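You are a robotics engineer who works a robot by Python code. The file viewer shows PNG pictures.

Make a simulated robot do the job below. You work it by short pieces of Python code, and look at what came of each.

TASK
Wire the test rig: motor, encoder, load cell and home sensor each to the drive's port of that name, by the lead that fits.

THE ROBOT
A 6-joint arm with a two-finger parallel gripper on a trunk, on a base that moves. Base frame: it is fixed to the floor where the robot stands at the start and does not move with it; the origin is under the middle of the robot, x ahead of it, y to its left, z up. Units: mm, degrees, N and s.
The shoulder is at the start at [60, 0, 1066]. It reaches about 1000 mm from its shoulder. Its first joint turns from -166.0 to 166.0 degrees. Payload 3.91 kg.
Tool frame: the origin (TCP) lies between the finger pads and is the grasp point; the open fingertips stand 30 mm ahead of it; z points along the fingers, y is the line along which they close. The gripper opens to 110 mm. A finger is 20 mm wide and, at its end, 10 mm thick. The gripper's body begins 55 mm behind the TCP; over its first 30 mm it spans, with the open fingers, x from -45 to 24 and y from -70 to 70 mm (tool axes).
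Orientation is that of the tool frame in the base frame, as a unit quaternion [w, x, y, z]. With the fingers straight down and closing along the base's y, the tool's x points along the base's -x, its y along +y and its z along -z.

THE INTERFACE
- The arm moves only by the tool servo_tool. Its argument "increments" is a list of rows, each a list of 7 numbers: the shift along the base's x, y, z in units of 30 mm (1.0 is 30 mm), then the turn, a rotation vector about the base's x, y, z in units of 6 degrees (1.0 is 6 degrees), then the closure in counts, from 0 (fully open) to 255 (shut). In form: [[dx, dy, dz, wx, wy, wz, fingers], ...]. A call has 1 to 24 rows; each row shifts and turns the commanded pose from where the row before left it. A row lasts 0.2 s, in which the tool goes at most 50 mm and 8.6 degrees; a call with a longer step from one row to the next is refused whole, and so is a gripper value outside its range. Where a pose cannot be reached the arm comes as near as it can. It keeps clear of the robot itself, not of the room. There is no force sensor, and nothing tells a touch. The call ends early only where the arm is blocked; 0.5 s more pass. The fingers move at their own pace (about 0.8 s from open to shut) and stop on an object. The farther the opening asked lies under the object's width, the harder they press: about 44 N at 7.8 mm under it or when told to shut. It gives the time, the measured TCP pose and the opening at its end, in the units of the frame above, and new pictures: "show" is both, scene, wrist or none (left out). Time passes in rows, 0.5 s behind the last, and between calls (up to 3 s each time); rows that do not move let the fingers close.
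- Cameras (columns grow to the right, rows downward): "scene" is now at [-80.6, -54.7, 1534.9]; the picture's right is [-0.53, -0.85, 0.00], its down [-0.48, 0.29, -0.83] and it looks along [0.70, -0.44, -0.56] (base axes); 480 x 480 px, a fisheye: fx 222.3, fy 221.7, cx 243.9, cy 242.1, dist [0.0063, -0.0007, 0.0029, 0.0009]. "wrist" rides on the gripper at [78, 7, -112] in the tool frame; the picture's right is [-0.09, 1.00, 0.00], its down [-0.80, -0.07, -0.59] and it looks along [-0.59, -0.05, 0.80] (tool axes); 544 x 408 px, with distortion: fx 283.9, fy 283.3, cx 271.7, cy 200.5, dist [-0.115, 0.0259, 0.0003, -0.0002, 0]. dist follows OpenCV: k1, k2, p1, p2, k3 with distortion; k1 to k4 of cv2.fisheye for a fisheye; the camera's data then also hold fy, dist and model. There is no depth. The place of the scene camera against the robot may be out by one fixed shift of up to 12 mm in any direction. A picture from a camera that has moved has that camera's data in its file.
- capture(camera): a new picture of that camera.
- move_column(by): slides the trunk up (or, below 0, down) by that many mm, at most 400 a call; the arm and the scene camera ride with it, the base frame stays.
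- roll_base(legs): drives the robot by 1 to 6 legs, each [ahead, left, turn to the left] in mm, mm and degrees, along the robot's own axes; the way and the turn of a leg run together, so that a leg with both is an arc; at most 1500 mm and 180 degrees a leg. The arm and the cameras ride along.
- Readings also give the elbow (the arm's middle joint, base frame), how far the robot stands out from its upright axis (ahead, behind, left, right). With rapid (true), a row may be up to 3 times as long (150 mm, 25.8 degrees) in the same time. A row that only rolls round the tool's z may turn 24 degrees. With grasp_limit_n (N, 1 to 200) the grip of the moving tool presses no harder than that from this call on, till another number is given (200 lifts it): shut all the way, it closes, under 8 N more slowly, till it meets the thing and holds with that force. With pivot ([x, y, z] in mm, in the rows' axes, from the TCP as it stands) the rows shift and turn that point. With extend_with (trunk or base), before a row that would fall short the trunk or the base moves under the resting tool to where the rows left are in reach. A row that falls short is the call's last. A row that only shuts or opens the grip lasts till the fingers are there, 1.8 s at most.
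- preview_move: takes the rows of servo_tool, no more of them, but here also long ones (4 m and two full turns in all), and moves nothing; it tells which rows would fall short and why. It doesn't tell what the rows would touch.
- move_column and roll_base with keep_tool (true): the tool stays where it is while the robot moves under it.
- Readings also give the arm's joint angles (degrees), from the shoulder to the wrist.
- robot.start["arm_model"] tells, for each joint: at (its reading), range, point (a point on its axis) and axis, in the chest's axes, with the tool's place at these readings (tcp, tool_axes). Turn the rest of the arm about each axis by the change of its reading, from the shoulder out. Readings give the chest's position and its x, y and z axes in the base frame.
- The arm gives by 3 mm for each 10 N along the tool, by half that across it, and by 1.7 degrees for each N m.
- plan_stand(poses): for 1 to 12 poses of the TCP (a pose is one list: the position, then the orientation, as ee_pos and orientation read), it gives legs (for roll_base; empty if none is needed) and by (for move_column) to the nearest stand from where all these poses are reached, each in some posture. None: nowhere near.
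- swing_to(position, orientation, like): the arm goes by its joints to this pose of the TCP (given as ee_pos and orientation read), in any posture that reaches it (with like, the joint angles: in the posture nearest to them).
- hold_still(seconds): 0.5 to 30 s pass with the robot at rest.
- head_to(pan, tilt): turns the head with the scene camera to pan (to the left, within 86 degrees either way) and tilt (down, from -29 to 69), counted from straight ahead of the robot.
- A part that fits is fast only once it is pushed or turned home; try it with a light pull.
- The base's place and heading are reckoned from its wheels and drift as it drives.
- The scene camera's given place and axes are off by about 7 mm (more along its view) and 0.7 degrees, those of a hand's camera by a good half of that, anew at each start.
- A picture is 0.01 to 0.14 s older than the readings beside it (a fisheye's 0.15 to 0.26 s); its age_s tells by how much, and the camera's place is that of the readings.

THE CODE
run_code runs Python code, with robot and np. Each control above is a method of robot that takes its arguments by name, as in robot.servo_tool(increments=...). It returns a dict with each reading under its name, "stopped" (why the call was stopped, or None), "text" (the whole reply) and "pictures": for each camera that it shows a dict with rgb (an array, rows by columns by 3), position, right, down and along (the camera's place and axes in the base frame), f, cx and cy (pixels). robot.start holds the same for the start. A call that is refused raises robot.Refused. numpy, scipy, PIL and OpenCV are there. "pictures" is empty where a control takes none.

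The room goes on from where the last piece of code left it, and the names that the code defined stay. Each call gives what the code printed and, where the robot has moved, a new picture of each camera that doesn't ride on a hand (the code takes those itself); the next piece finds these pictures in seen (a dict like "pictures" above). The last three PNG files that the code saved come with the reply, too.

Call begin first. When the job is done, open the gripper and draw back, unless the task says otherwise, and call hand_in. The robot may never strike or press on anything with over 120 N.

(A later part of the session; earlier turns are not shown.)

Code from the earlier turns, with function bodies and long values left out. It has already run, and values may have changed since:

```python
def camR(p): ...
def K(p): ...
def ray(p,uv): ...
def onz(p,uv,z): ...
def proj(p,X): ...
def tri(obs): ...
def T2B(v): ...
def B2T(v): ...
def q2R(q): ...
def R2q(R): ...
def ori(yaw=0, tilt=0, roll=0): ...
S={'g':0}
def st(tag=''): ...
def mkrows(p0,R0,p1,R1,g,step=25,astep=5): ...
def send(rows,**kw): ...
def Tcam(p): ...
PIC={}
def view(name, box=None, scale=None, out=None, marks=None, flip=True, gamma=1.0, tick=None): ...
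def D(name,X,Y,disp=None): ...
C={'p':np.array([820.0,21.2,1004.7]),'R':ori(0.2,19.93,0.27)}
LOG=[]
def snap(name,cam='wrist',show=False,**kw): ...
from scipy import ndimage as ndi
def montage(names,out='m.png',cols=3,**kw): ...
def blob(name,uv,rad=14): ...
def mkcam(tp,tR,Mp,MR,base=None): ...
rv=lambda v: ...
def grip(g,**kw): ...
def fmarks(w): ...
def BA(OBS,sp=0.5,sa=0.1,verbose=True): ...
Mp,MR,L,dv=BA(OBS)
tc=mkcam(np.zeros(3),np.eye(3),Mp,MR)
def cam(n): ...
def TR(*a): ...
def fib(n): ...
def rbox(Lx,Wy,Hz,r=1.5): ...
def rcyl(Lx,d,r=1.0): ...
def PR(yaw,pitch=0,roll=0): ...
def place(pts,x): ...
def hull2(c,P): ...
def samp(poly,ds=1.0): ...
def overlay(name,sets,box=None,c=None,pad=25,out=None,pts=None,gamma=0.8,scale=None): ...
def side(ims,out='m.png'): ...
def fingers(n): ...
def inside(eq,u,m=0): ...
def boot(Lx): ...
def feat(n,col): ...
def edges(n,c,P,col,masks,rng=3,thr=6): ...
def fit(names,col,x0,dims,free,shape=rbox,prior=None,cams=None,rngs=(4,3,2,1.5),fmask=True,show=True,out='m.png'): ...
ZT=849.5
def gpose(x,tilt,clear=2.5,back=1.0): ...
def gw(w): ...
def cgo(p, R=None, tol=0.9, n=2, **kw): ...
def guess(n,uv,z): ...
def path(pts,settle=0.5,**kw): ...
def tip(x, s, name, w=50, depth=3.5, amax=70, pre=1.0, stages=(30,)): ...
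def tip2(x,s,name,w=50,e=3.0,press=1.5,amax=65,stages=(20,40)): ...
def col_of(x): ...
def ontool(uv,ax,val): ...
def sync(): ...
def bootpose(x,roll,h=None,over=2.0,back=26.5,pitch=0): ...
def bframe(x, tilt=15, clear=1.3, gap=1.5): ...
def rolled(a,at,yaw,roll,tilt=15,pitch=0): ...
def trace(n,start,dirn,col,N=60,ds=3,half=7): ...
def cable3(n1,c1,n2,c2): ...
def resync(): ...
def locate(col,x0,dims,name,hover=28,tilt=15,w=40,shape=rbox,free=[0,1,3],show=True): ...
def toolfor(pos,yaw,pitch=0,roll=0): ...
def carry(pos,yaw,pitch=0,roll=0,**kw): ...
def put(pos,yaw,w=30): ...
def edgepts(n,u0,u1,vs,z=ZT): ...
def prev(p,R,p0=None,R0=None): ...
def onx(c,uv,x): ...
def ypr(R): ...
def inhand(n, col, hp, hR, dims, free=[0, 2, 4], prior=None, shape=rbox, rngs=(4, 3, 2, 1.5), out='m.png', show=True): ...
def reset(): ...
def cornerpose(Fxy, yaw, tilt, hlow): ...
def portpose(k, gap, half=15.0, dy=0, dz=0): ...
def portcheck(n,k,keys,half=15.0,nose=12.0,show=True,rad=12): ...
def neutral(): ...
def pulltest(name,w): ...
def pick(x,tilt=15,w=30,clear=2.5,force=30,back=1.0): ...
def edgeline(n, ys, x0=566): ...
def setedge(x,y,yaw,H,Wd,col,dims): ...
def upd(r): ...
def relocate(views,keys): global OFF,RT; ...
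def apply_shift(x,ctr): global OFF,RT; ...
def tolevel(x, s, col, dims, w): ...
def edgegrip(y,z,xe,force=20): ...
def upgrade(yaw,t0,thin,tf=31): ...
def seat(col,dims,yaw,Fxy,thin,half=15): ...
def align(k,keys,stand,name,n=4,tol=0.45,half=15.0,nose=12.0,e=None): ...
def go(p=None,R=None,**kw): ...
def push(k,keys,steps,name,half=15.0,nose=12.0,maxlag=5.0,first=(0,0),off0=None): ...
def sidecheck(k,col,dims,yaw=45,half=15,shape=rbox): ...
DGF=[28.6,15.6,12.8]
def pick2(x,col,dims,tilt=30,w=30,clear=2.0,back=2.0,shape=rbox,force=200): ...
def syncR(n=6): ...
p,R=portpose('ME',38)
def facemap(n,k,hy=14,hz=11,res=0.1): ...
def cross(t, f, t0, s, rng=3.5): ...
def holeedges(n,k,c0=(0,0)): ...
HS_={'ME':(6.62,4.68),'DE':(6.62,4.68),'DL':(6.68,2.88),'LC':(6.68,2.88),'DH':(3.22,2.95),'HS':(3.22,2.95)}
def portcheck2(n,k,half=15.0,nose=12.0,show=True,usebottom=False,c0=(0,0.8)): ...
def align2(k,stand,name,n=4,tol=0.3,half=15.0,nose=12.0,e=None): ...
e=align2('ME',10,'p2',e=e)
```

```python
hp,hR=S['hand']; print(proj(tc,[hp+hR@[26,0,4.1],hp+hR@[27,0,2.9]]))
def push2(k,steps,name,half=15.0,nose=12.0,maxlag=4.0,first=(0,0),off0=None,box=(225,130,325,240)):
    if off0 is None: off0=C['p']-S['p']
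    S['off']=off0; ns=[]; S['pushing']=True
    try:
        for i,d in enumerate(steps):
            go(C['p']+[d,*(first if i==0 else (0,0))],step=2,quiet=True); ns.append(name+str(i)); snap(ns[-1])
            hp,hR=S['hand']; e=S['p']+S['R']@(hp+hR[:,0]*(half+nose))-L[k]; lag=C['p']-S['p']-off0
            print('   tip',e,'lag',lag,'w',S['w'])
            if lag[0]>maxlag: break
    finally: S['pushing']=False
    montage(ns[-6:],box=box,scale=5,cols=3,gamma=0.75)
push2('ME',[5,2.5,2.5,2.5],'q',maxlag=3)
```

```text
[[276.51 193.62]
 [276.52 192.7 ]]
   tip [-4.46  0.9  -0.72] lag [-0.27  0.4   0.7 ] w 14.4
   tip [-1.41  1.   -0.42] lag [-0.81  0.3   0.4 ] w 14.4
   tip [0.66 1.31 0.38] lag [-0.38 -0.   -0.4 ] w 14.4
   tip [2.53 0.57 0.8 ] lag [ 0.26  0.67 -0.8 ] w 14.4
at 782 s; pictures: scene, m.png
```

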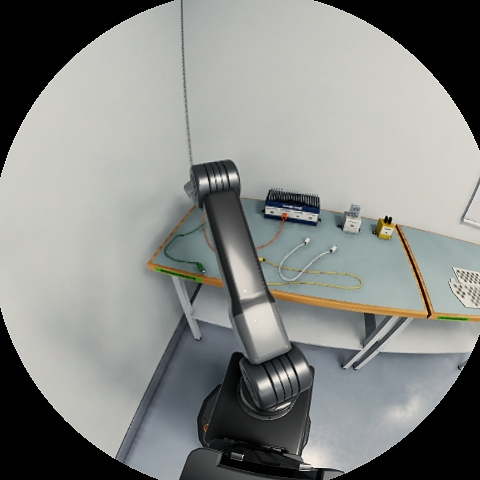

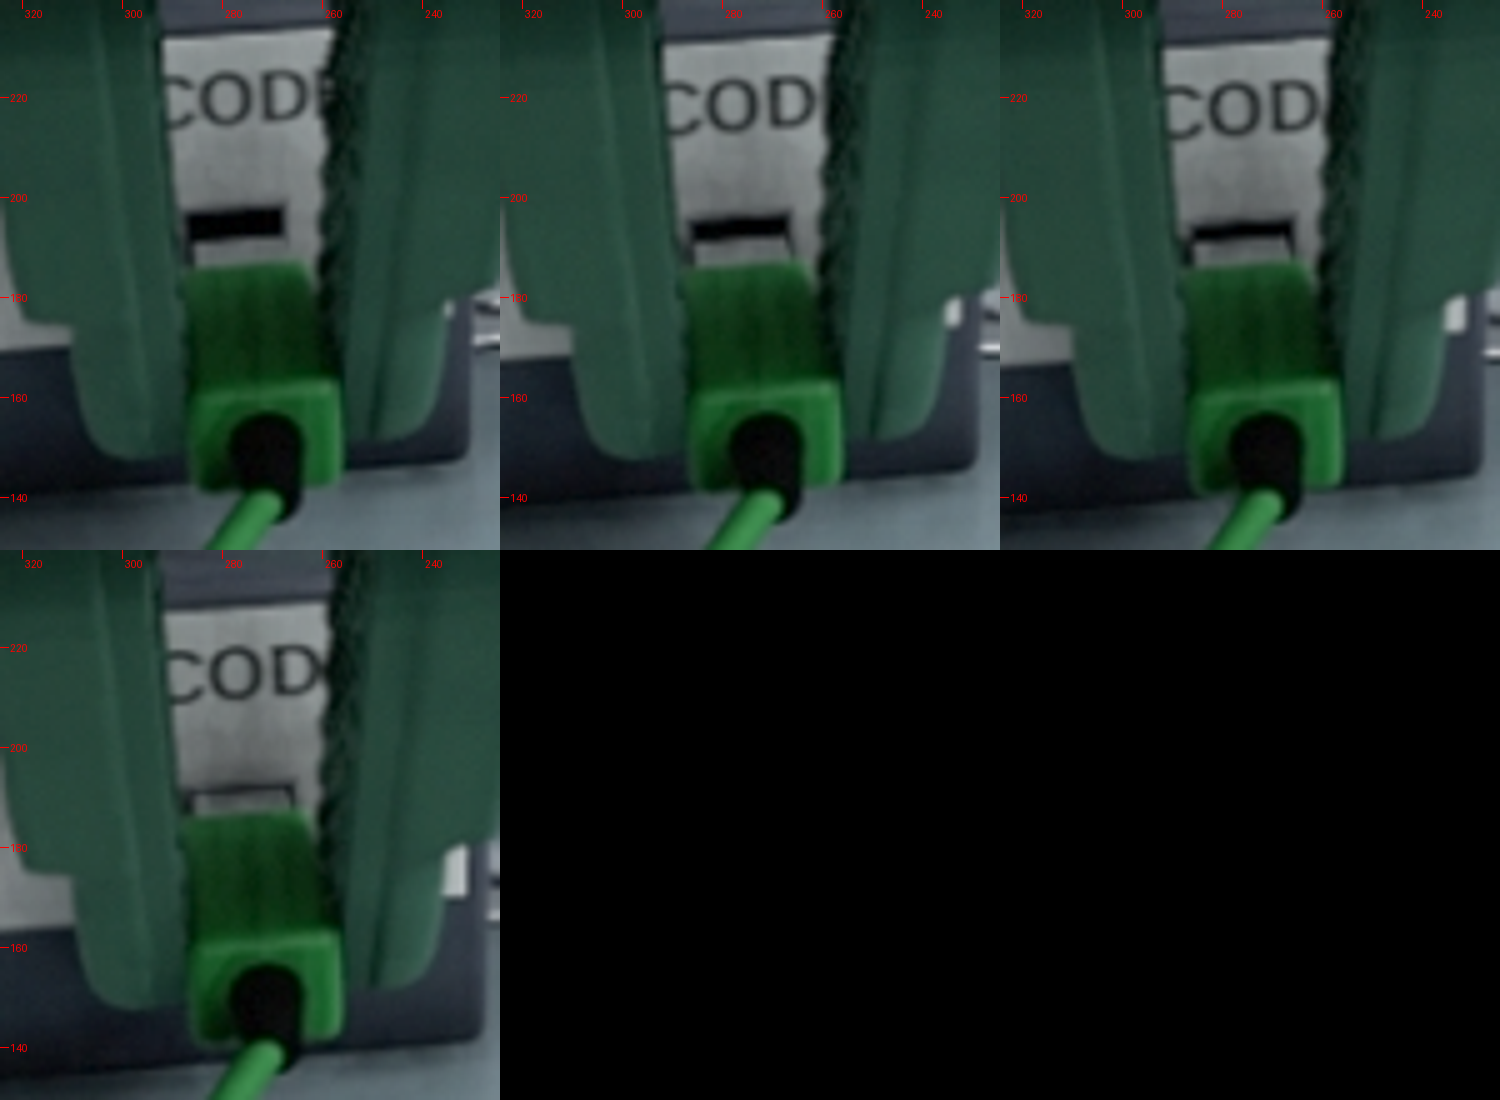

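```python
push2('ME',[3,3,2,2,2,2,2,2],'q',maxlag=5.5,off0=S['off'])
```

```text
tip [5.99 1.42 1.1 ] lag [-0.21 -0.18 -1.1 ] w 14.4
   tip [5.88 1.69 1.61] lag [ 2.79 -0.4  -1.8 ] w 14.4
   tip [8.48 1.35 1.54] lag [ 2.15 -0.2  -1.8 ] w 14.4
   tip [9.08 0.3  1.34] lag [ 3.55  0.84 -1.6 ] w 14.4
   tip [13.44  1.13  0.24] lag [ 1.19  0.02 -0.5 ] w 14.4
   tip [12.57  0.98  0.99] lag [ 3.91  0.13 -1.5 ] w 14.4
t: 788.6
ee_pos: [1010.3, -88.1, 915.7]
orientation: [0.247, 0.212, 0.944, -0.057]
grip_width: 14.4
joint angles: [-36.0, 62.0, 0.0, 42.9, -21.6, 52.8, 46.2]
elbow: [569.4, -51.0, 1210.0]
joints allow a turn about the tool's z of: [120.0, -210.0]
trunk travel left (down, up): [-384.0, 156.0]
robot x, y, heading: [167.5, -93.3, -24.9]
stands out: [784.0, 280.0, 466.0, 280.0]
chest position: [170.2, -94.4, 966.1]
chest axes: [[0.9066, -0.4221, 0.0002], [0.4221, 0.9066, -0.0009], [0.0002, 0.0009, 1.0]]
head pan, tilt: [15.0, 40.0]
   tip [12.57  1.    1.04] lag [ 5.82  0.09 -1.7 ] w 14.4
at 789 s; pictures: scene, m.png
```

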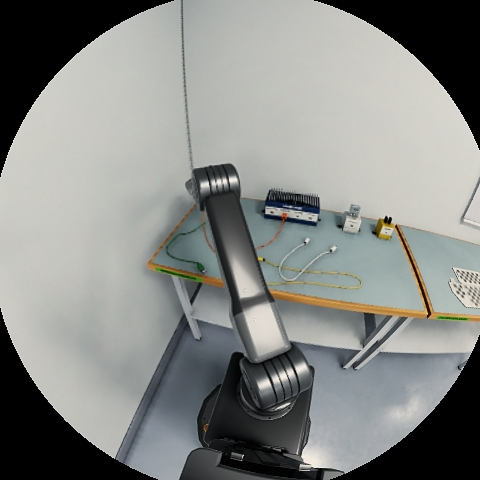

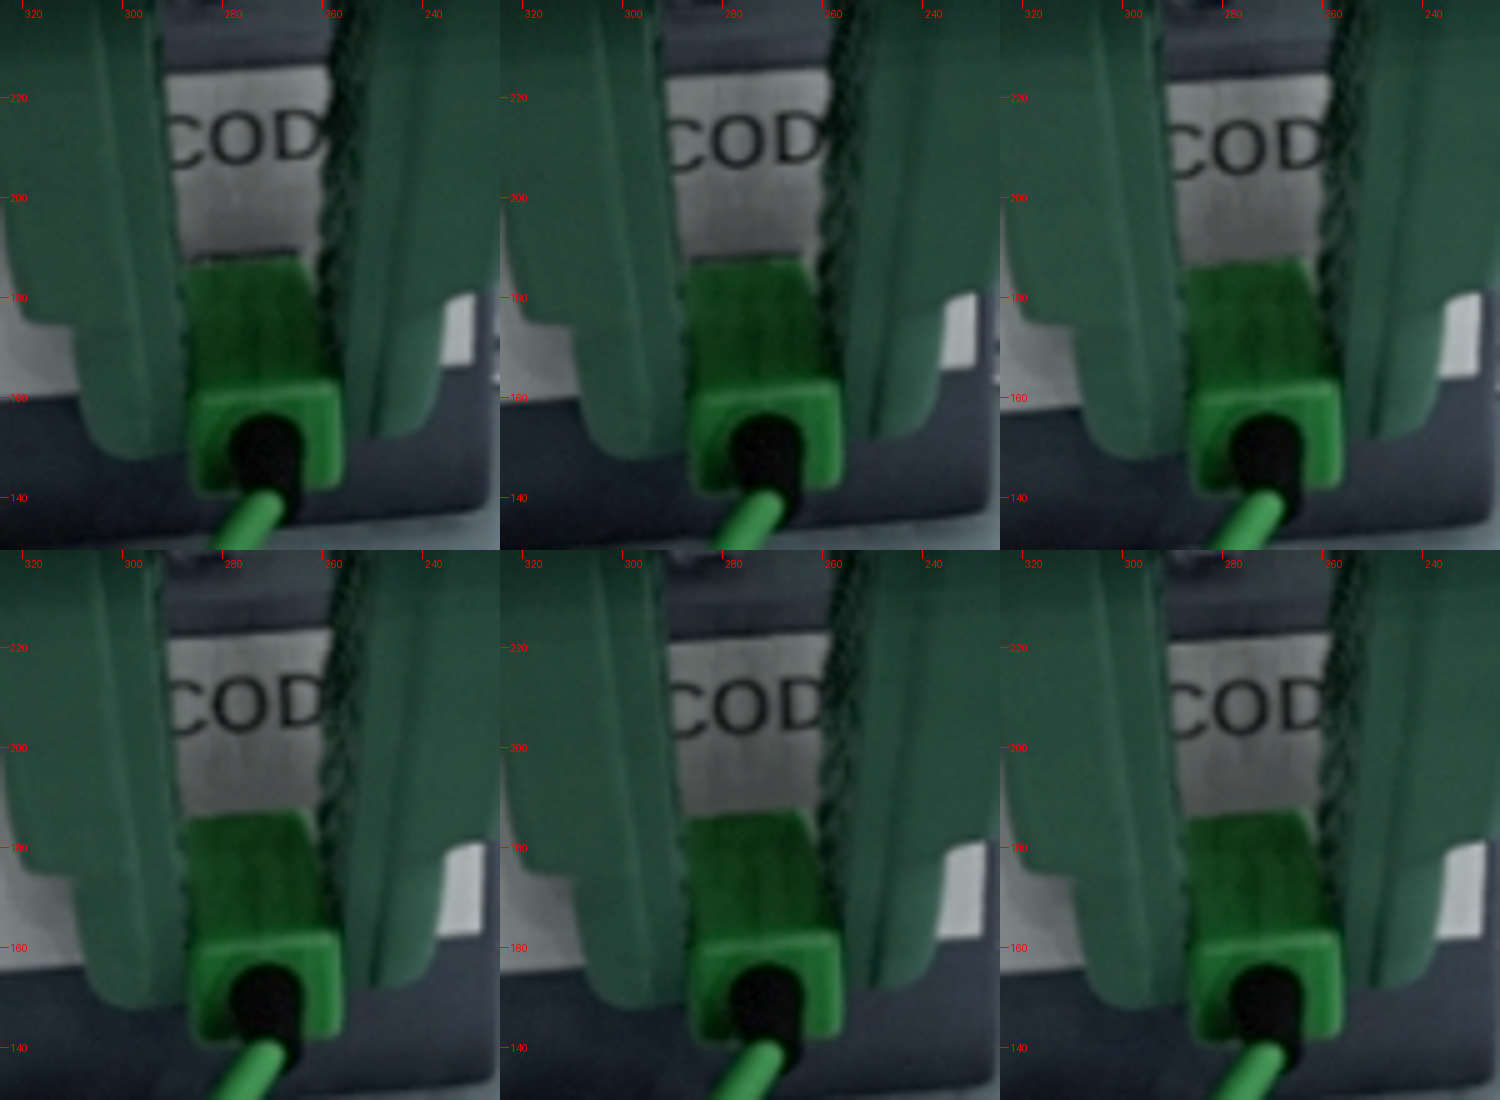

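```python
def neutral():
    go(C['p']-(C['p']-S['p']-S['off'])*[1.0,0.4,0.5],step=2,quiet=True); print('lag',C['p']-S['p']-S['off'],'at',S['p'])
def pulltest(name,w):
    snap(name+'0'); grip(255,grasp_limit_n=2); go(C['p']+[-5,0,0],step=1.5,quiet=True); print('pull lag',C['p']-S['p']-S['off'],'at',S['p']); snap(name+'1')
    grip(gw(w),grasp_limit_n=30); go(C['p']-C['R'][:,2]*25,step=8,quiet=True); snap(name+'2')
    montage([name+str(i) for i in range(3)],box=(190,90,340,250),scale=4)
neutral(); pulltest('r',26)
go([860,340,1000],ori(0,25),quiet=True); go([640,330,1080],ori(0,0),g=0,quiet=True); snap('v2',show=True)
```

```text
lag [ 0.27  0.18 -0.45] at [954.75 349.11 915.4 ]
grip 255 w 15.8
pull lag [-2.52 -0.99  0.85] at [952.54 350.28 914.1 ]
grip 195 w 25.9
at 802 s; pictures: scene, m.png, v2.png
```

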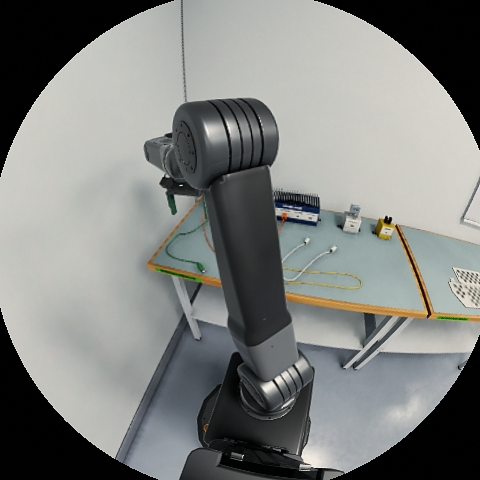

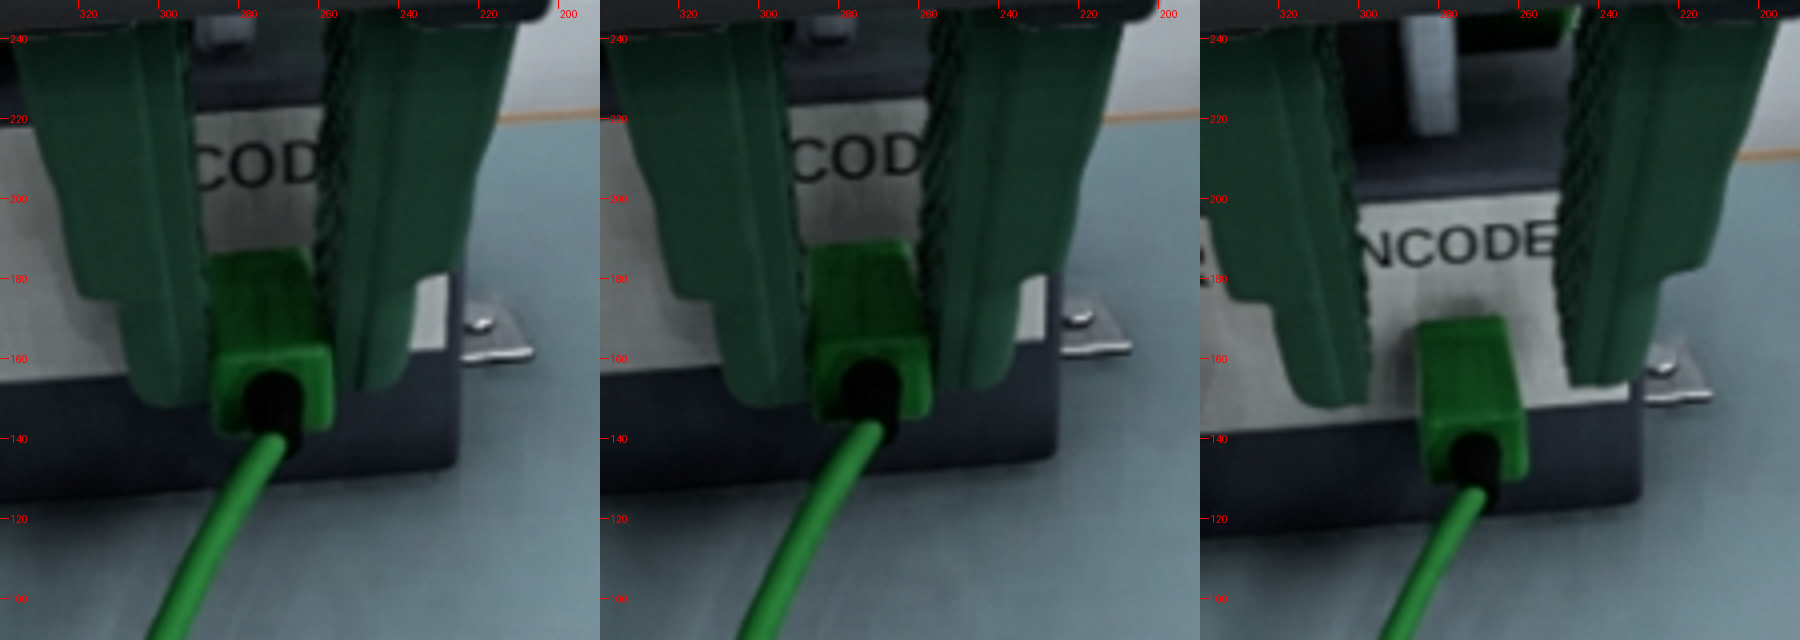

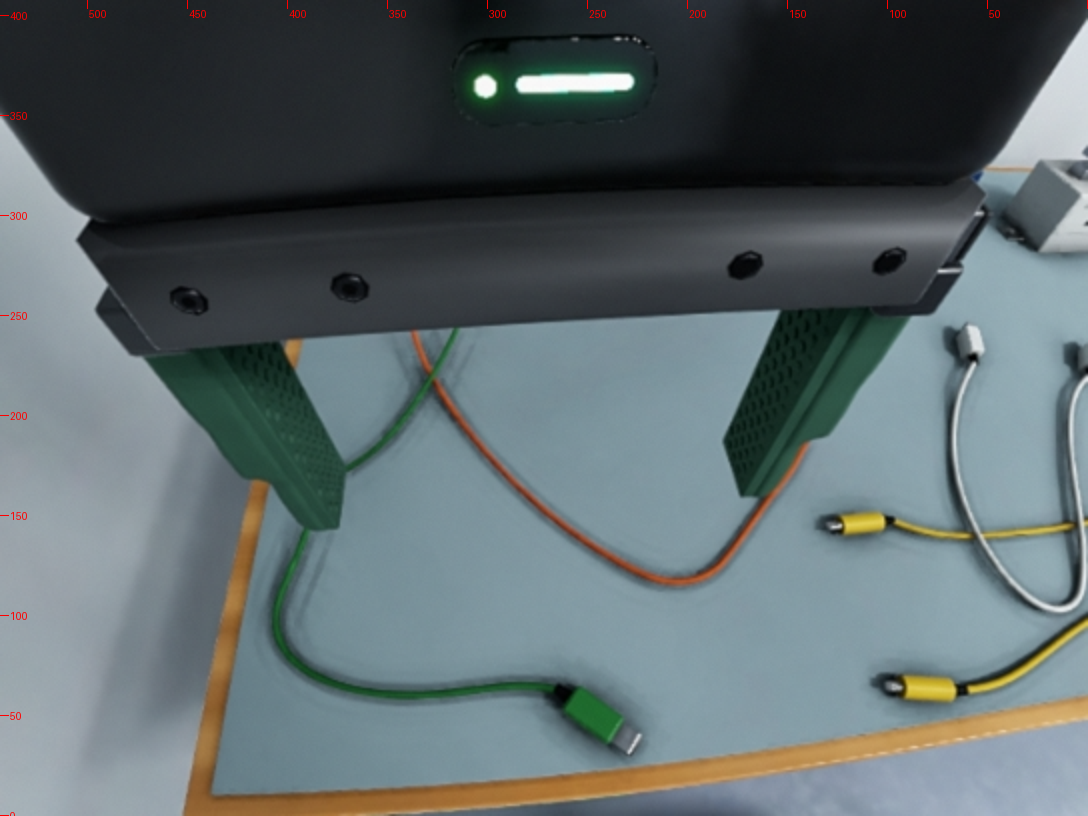

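```python
go([740,0,1080],ori(0,20),quiet=True)
r=robot.roll_base(legs=[[0,250,0]]); upd(r); print(r['robot x, y, heading'],r['stands out']); reset(); print(S['p'])
sh=relocate([([890,120,945],(0,30,0)),([880,-20,985],(20,25,0)),([880,120,985],(-25,25,0)),([890,-30,945],(0,30,0))],['DE','DH','DL','LC']); apply_shift(*sh)
G2=np.r_[603.4,307.5,ZT+6.6,-130,0,0,DGF]
go([720,280,1000],ori(-60,20),quiet=True)
p,R=gpose(G2,30,2,2); print(robot.preview_move(increments=mkrows(C['p'],C['R'],p+[0,0,25],R,S['g']))['text'])
```

```text
[276.2, 132.6, -25.2] [564.0, 280.0, 280.0, 280.0]
[ 737.44  248.88 1081.5 ]
rig seen shifted by [ 0.25 -4.07 -0.06] res [ 0.27  0.78  0.23  0.99 -0.39 -0.02 -0.27  0.05 -0.53 -0.21 -0.34  0.18  0.01 -1.47  0.17 -1.36  0.95 -0.96 -0.28] [('rl0', 'DE'), ('rl0', 'DL'), ('rl1', 'DH'), ('rl1', 'DL'), ('rl2', 'DE'), ('rl2', 'DH'), ('rl3', 'DH'), ('rl3', 'DL'), ('rl3', 'LC')]
every row is in reach
at 823 s; pictures: scene
```

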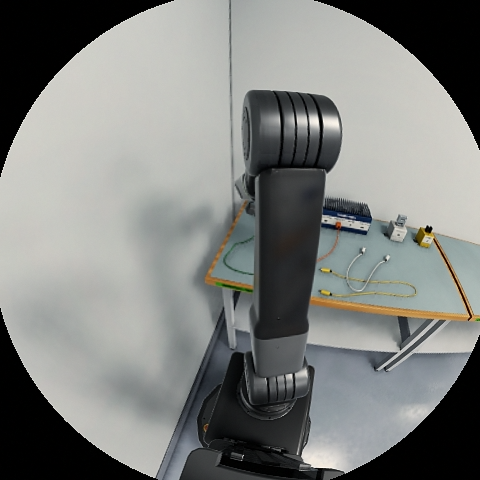

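```python
go(p+[0,0,60],R,g=gw(34),quiet=True); go(p+[0,0,25],R); snap('h1')
G2=fit(['h1'],'g',G2[:6],DGF,[0,1,3],rngs=(8,5,3,2),out='m2.png')
pick2(G2,'g',DGF)
```

```text
cmd [614.48 320.7  907.48] [-0.32 -0.38 -0.87  0.77 -0.64  0.  ] err [-0.08  0.41  1.62] [-0.18  0.36  0.01] w 33.8 j [-28.6  34.1  96.4 -10.7  78.2 163.4]
fit [ 603.95  306.74  856.1  -131.22    0.      0.     28.6    15.6    12.8 ] n [84] med 0.12708271572847707
  at [615.09 318.23 883.1 ] miss [-0.21 -1.46  0.62]
grip 255 w 15.4
grip 255 w 14.6
fit [ 604.72  308.96  856.1  -131.92    0.      0.     28.6    15.6    12.8 ] n [70] med 0.4039386025906424
hand by pick [-2.75  0.   30.31] by picture [-1.01  0.05 29.33] TCP z 880.8999999999997
at 837 s; pictures: scene, m2.png, m1.png
```

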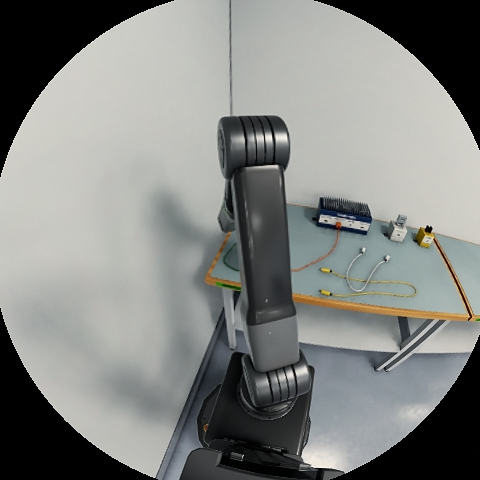

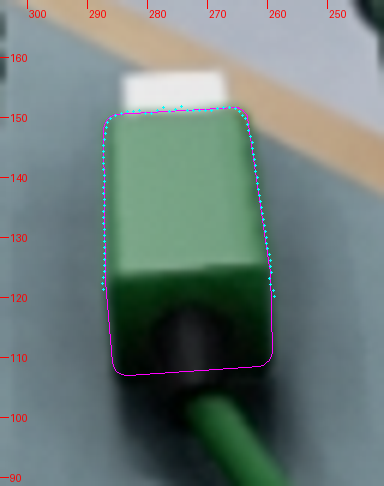

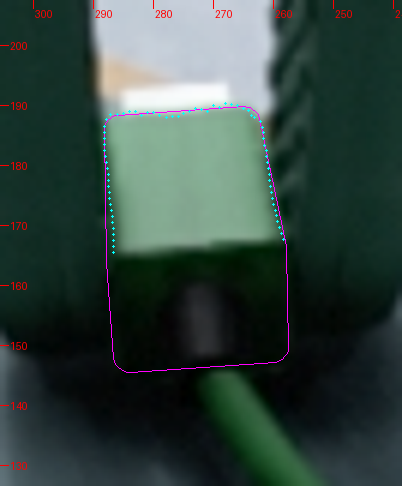

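```python
go(C['p']+[0,0,55],step=10,quiet=True)
carry([660,220,930],-90,quiet=True); carry([780,130,925],-45,quiet=True); carry([880,112,905],-8,quiet=True); syncR(5)
p,R=portpose('DE',36); go(p+S['off'],R,quiet=True); cgo(p,R); snap('p1')
view('p1',out='z1.png')
inhand('p1','g',*S['hand'],DGF,prior=[0.5,1,0.5,1,1,1,1,1,1],show=False)
e=portcheck2('p1','DE',show=False,c0=(0,0))
e=align2('DE',11,'p2',e=e)
```

```text
orientation bias [-0.16  0.2   0.22]
cmd [916.  109.9 914.5] [ 0.5   0.   -0.87  0.    1.    0.  ] err [-1.05 -0.62  1.4 ] [ 0.1  -0.04 -0.18] w 14.8 j [  6.7  45.1  71.3   6.   33.8 -10.6]
  at [917.4  108.99 914.3 ] miss [ 1.13 -1.44  0.19]
fit [ 15.28   0.   -25.05   0.     1.26   0.    28.6   15.6   12.8 ] n [29] med 0.14490696536456937
in hand: centre [-0.71  0.   29.33] tilt 28.735701078106757 yaw,roll 0.0 0.0
p1 edges [ 4.95 -8.15  5.15 -4.25] | tip - port [-22.85   0.07  -0.23] yaw,pitch,roll [-0.18  0.04  0.1 ]
p2 edges [  nan -7.45  6.35 -0.15] | tip - port [-10.49  -0.56  -0.04] yaw,pitch,roll [-0.32  0.06  0.02]
p2 edges [ 6.65 -6.75  4.35 -1.85] | tip - port [-11.79   0.26   0.86] yaw,pitch,roll [-0.32  0.06  0.02]
p2 edges [ 6.05 -7.25  4.75 -2.35] | tip - port [-11.26   0.62  -0.34] yaw,pitch,roll [-0.32  0.06  0.02]
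p2 edges [ 6.05 -7.25  4.75 -2.35] | tip - port [-11.26   0.62  -0.34] yaw,pitch,roll [-0.32  0.06  0.02]
at 856 s; pictures: scene, z1.png, p2.png
```

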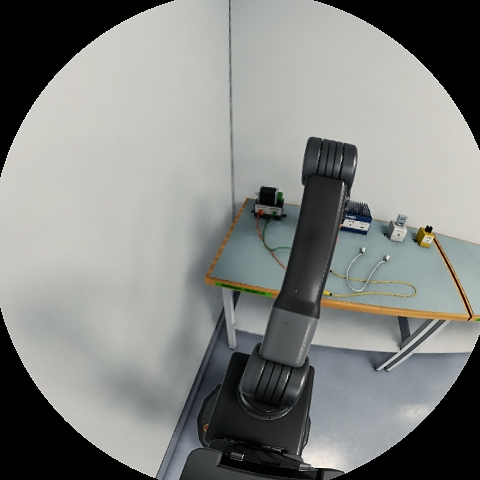

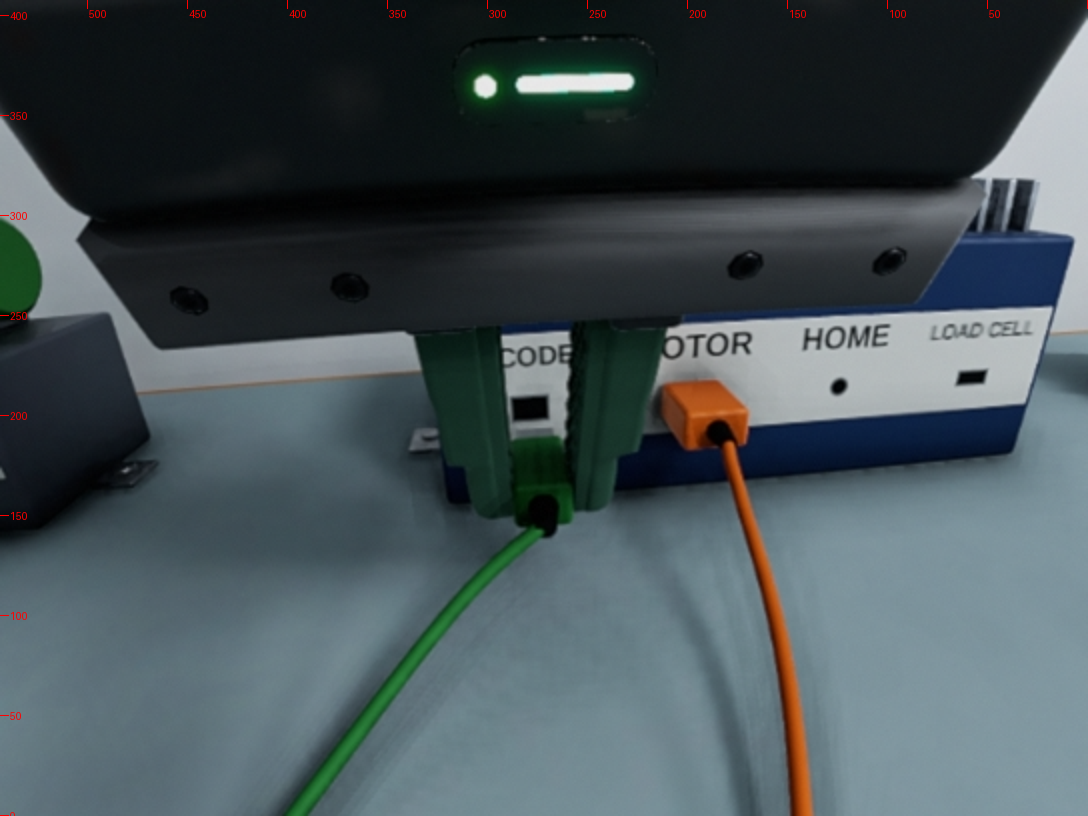

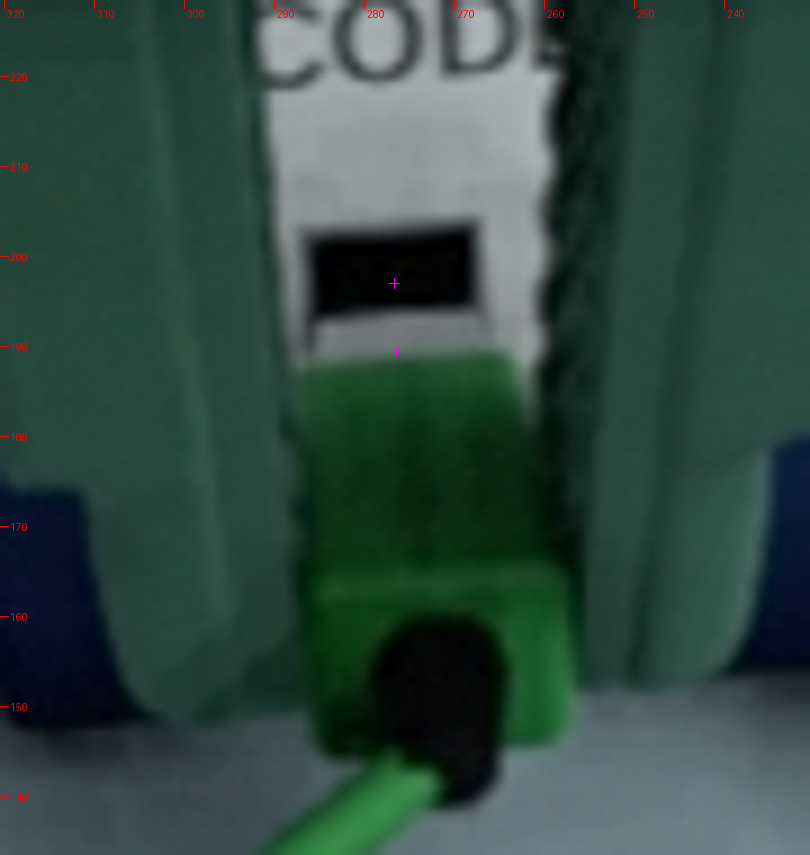

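```python
def creep(k,e,nose,stand=4,**kw):
    go(C['p']+[-e[0]-stand,0,0],step=2,quiet=True); snap('p3'); return portcheck2('p3',k,nose=nose,show=False,c0=(0,HS_[k][1]-1.6),**kw)
e=creep('DE',e,12)
push2('DE',[2.5,2.5,2.5],'q',maxlag=3,first=tuple(np.clip(-0.7*e[1:],-0.7,0.7)))
```

```text
p3 edges [ 6.65 -6.75  5.45  1.45] | tip - port [-5.48  0.24  0.16] yaw,pitch,roll [-0.32  0.06  0.02]
   tip [-2.08  0.46  0.33] lag [-0.91 -0.44  0.48] w 14.6
   tip [ 0.99 -0.42  1.03] lag [-1.47  0.44 -0.22] w 14.6
   tip [2.24 0.09 1.52] lag [-0.23  0.07 -0.72] w 14.6
at 861 s; pictures: scene, m.png
```

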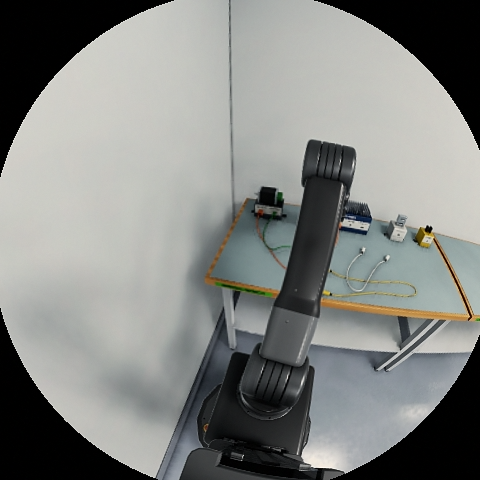

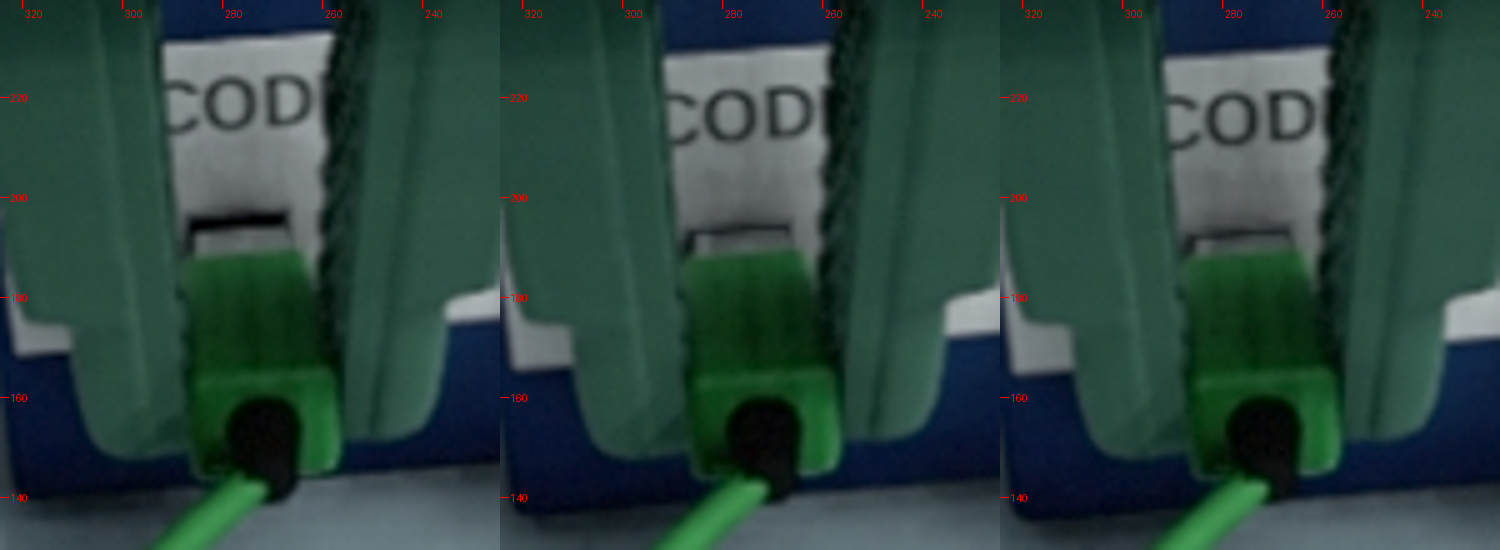

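```python
push2('DE',[3,3,2,2,2,2,2,2],'q',maxlag=5.5,off0=S['off'])
```

```text
tip [ 4.88 -0.47  1.13] lag [ 0.14  0.49 -0.32] w 14.6
   tip [ 6.39 -0.23  0.44] lag [1.57 0.31 0.28] w 14.6
   tip [6.78 0.12 1.02] lag [ 3.11  0.09 -0.42] w 14.6
   tip [9.63 0.32 1.62] lag [ 2.2  -0.06 -1.12] w 14.6
   tip [12.49 -0.24  1.24] lag [ 1.35  0.37 -0.72] w 14.6
   tip [12.76 -0.27  1.34] lag [ 3.08  0.47 -0.82] w 14.6
   tip [12.82 -0.13  1.24] lag [ 4.9   0.38 -0.92] w 14.6
t: 868.9
ee_pos: [906.3, -307.8, 916.0]
orientation: [0.246, 0.212, 0.944, -0.053]
grip_width: 14.6
joint angles: [6.2, 49.8, 0.0, 62.4, 5.1, 39.0, -9.2]
elbow: [582.0, -48.7, 1281.1]
joints allow a turn about the tool's z of: [180.0, -160.0]
trunk travel left (down, up): [-381.0, 159.0]
robot x, y, heading: [276.1, 132.8, -25.2]
stands out: [781.0, 280.0, 280.0, 280.0]
chest position: [275.6, 132.1, 965.7]
chest axes: [[0.9055, -0.4244, 0.0006], [0.4244, 0.9055, 0.0001], [-0.0006, 0.0001, 1.0]]
head pan, tilt: [15.0, 40.0]
   tip [12.82 -0.16  1.15] lag [ 6.73  0.52 -1.12] w 14.6
at 869 s; pictures: scene, m.png
```

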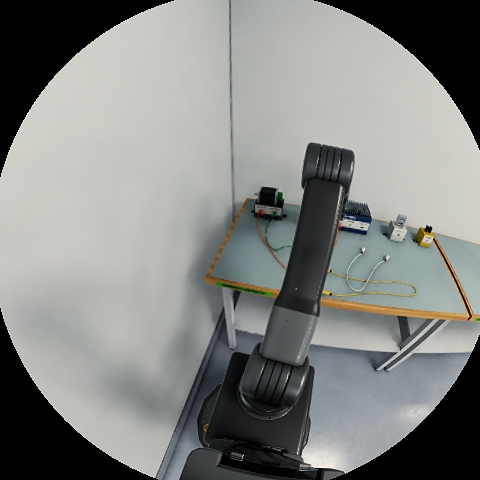

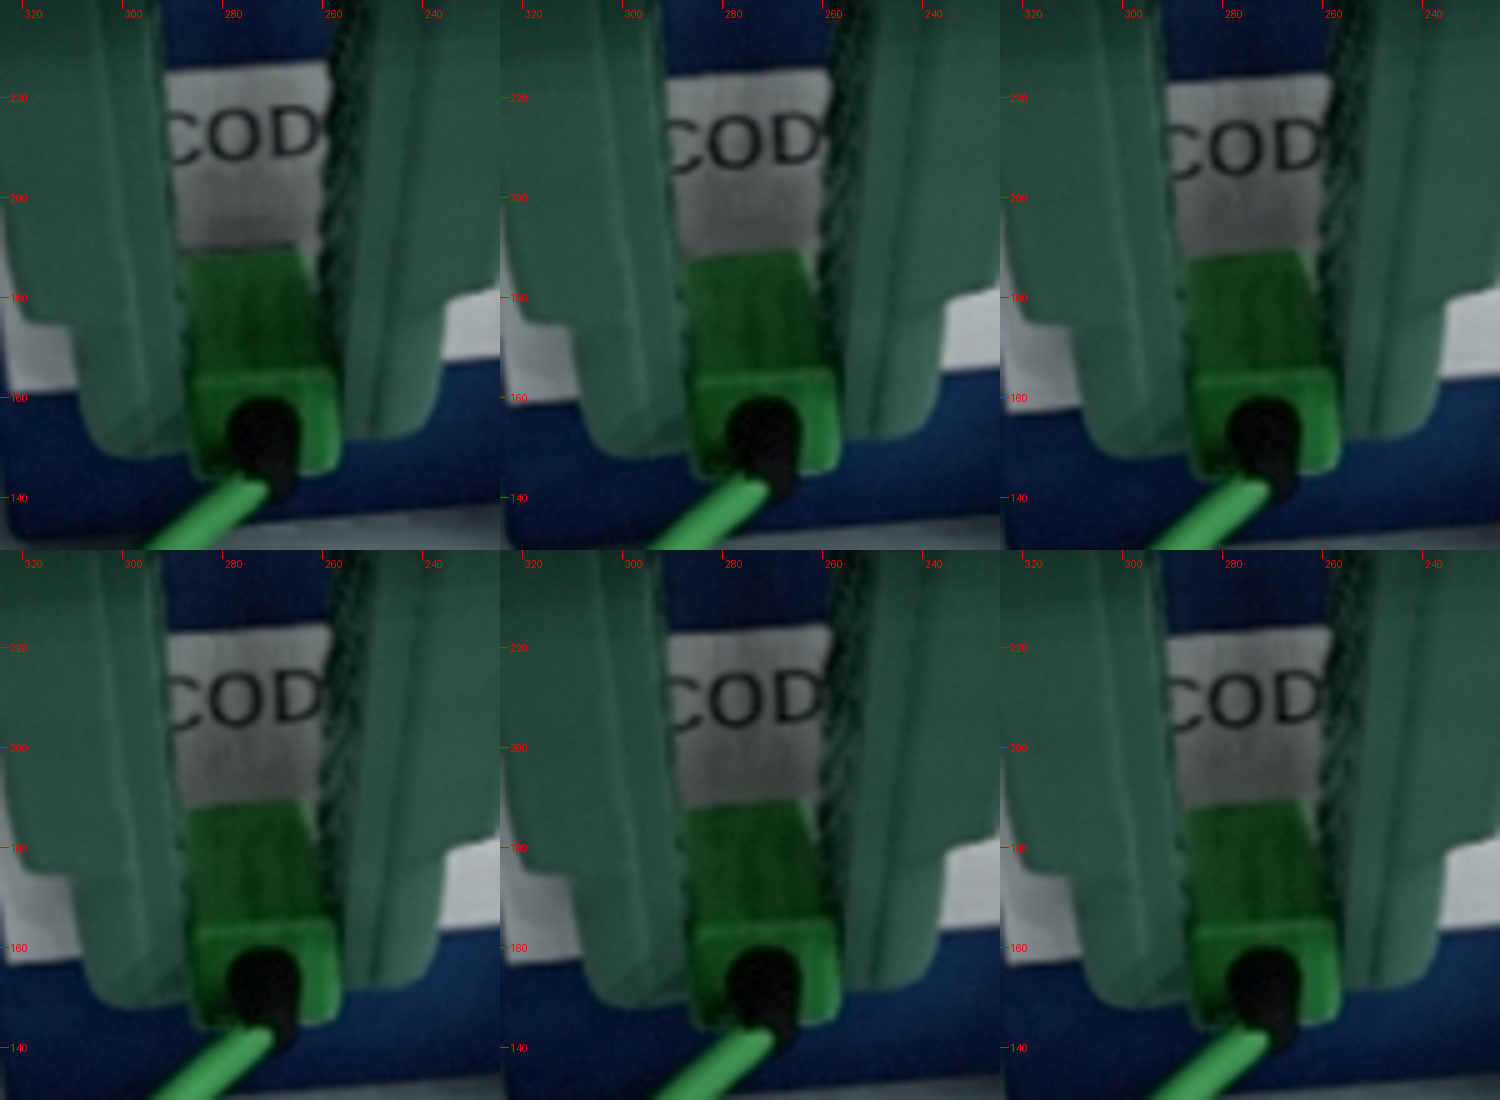

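```python
neutral(); pulltest('r',26)
go([850,110,1010],ori(0,25),quiet=True); go([740,200,1090],ori(0,15),g=0,quiet=True)
r=robot.roll_base(legs=[[0,-380,0]]); upd(r); print(r['robot x, y, heading'],r['stands out']); reset(); print(S['p'])
sh=relocate([([890,-60,945],(0,30,0)),([880,-250,985],(-20,25,0)),([890,-270,945],(0,30,0)),([880,-380,985],(15,25,0)),([890,-430,945],(0,30,0))],['DH','DL','LC','HS']); apply_shift(*sh)
go([750,-200,1050],ori(0,15),quiet=True); go([660,-100,1130],ori(0,0),quiet=True); snap('v1',show=True)
```

```text
lag [ 0.27  0.22 -0.26] at [953.26 110.26 915.7 ]
grip 255 w 15.6
pull lag [-0.99 -0.46  1.04] at [949.52 110.93 914.4 ]
grip 195 w 25.7
[119.4, -206.5, -25.9] [573.0, 280.0, 280.0, 280.0]
[ 738.66 -180.87 1090.6 ]
rig seen shifted by [ 0.66  0.93 -0.18] res [-0.31  0.46 -0.32  0.48  0.03  0.61 -1.19  1.05  2.14 -0.59  1.72 -0.37  1.16 -0.11  0.05 -1.16 -0.64 -0.24 -0.09 -0.21 -0.85] [('rl0', 'DH'), ('rl0', 'DL'), ('rl0', 'LC'), ('rl1', 'LC'), ('rl2', 'DL'), ('rl2', 'LC'), ('rl2', 'HS'), ('rl3', 'DL'), ('rl4', 'LC'), ('rl4', 'HS')]
at 902 s; pictures: scene, m.png, v1.png
```

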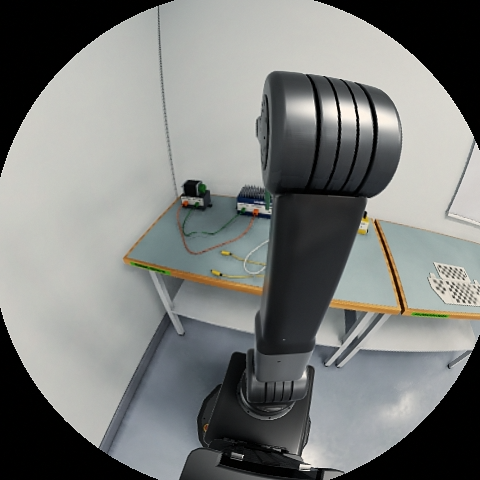

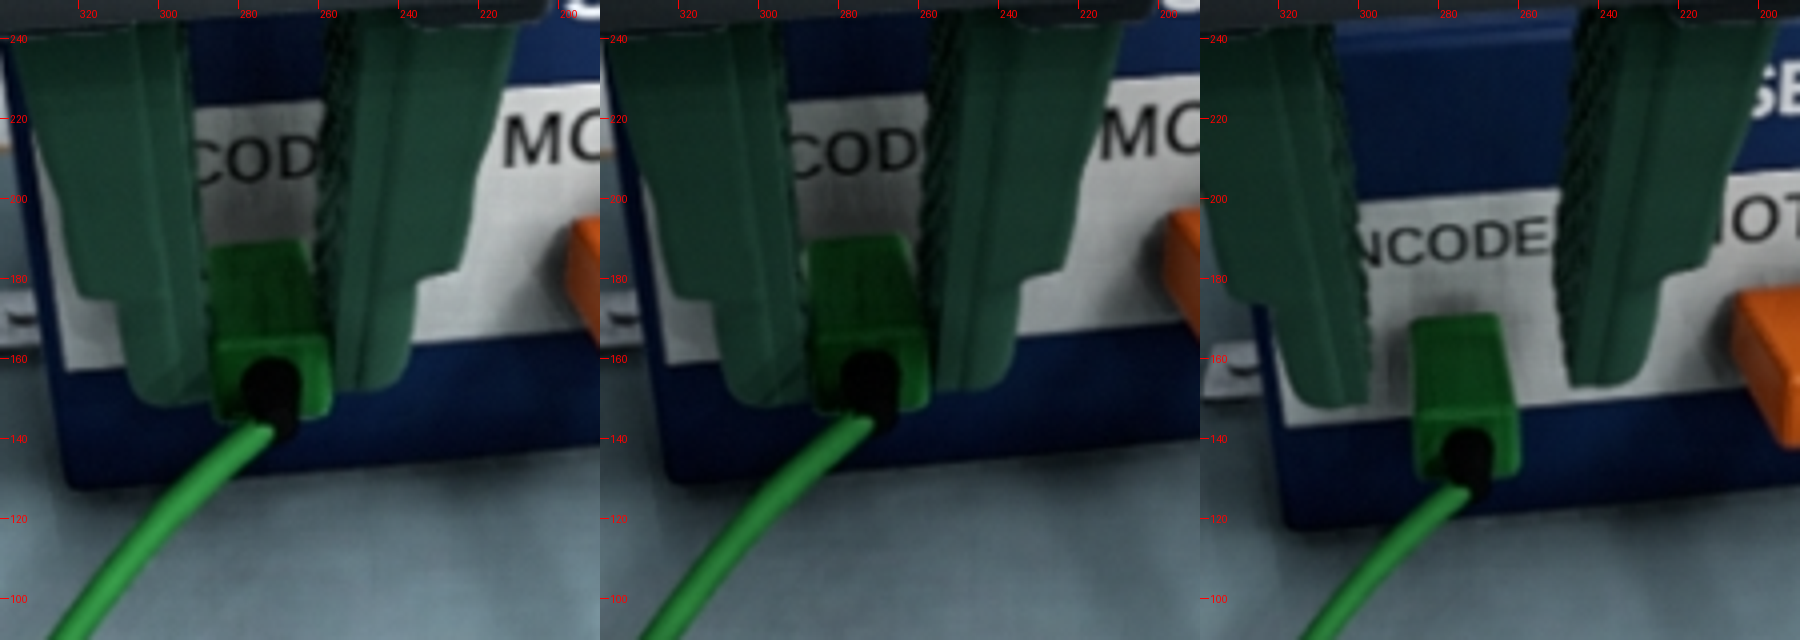

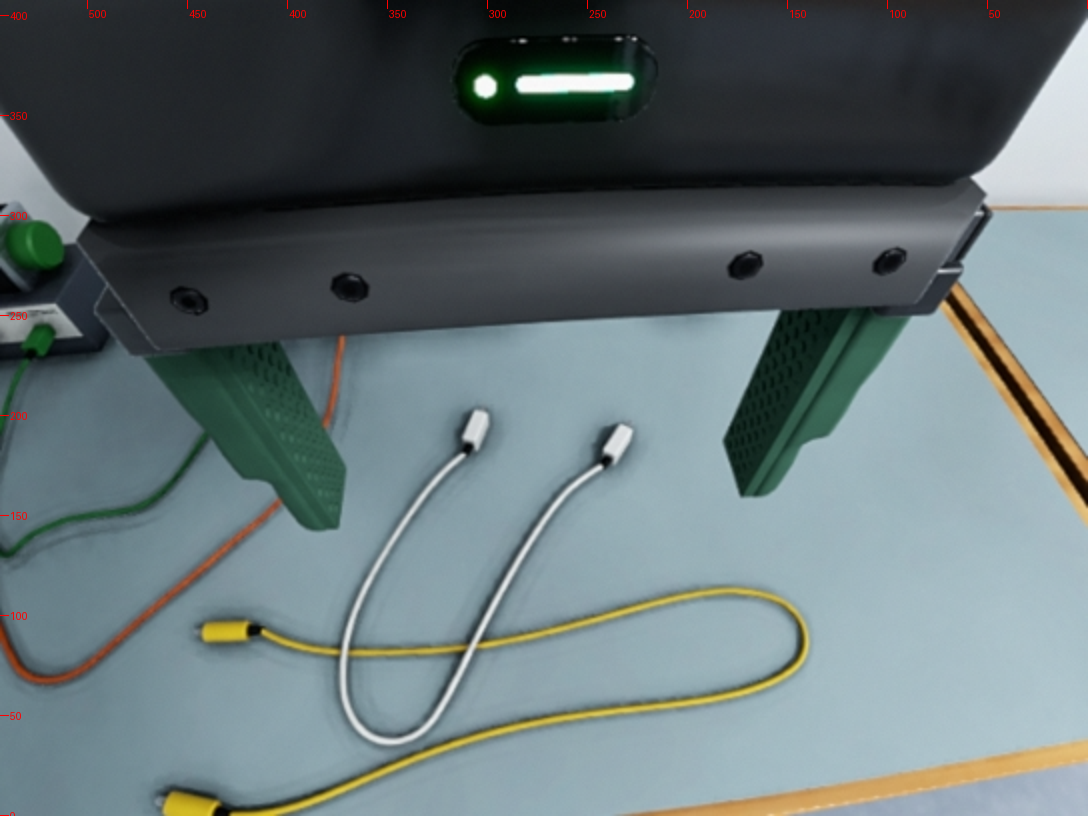

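```python
print(S['p'],C['p'],S['r'].keys())
print(S['r']['text'])
snap('v1',show=True,scale=2)
```

```text
[ 662.35 -100.61 1130.1 ] [ 660. -100. 1130.] dict_keys(['stopped', 'text', 't', 'ee_pos', 'orientation', 'grip_width', 'joint angles', 'elbow', 'trunk travel left (down, up)', 'robot x, y, heading', 'stands out', 'chest position', 'chest axes', 'head pan, tilt', 'pictures'])
t: 902.5
ee_pos: [554.9, -373.5, 1130.1]
orientation: [0.001, 0.22, 0.976, 0.001]
grip_width: 110.1
joint angles: [-14.7, 12.6, 0.0, 79.2, 0.1, 88.1, 14.3]
elbow: [214.2, -240.0, 1396.2]
trunk travel left (down, up): [-381.0, 159.0]
robot x, y, heading: [119.4, -206.6, -25.9]
stands out: [513.0, 280.0, 280.0, 280.0]
chest position: [117.5, -205.0, 966.9]
chest axes: [[0.9003, -0.4353, -0.0005], [0.4353, 0.9003, -0.0002], [0.0006, -0.0001, 1.0]]
head pan, tilt: [15.0, 40.0]
at 902 s; pictures: v1.png
```

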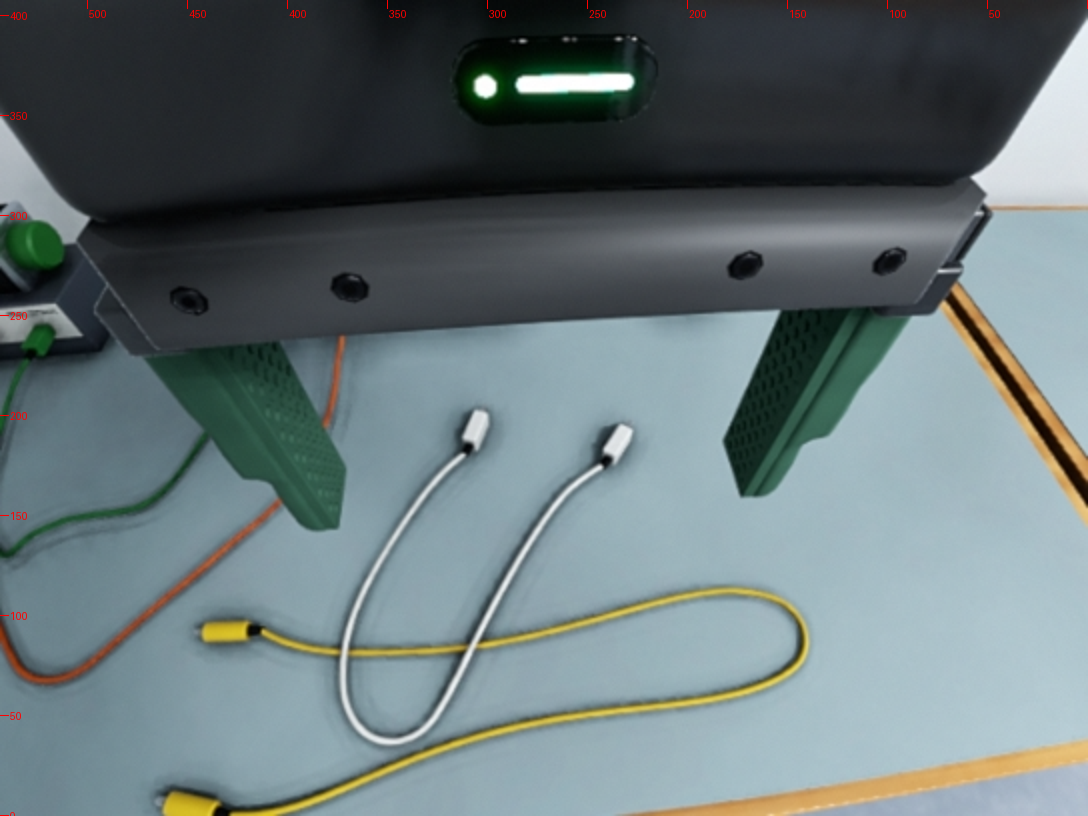

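```python
c=cam('v1')
for pt in [(388,741),(345,690),(440,705),(476,428),(618,443),(400,768),(430,752),(370,775)]:
    print(pt,onz(c,D('v1',*pt),ZT+2))
go([640,0,980],ori(0,0),g=gw(40)); snap('a1',show=True,scale=2)
```

```text
(388, 741) [627.73  -1.45 851.5 ]
(345, 690) [659.9   28.08 851.5 ]
(440, 705) [646.91 -33.74 851.5 ]
(476, 428) [860.67 -61.7  851.5 ]
(618, 443) [ 834.95 -177.82  851.5 ]
(400, 768) [612.01  -9.4  851.5 ]
(430, 752) [619.85 -27.58 851.5 ]
(370, 775) [609.14   8.74 851.5 ]
cmd [640.   0. 980.] [ 0.  0. -1.  0.  1.  0.] err [3.72 0.65 1.1 ] [-0.39  0.15 -0.21] w 40.6 j [-29.2  20.4  95.1  -0.2  64.7  28.9]
at 906 s; pictures: scene, a1.png
```

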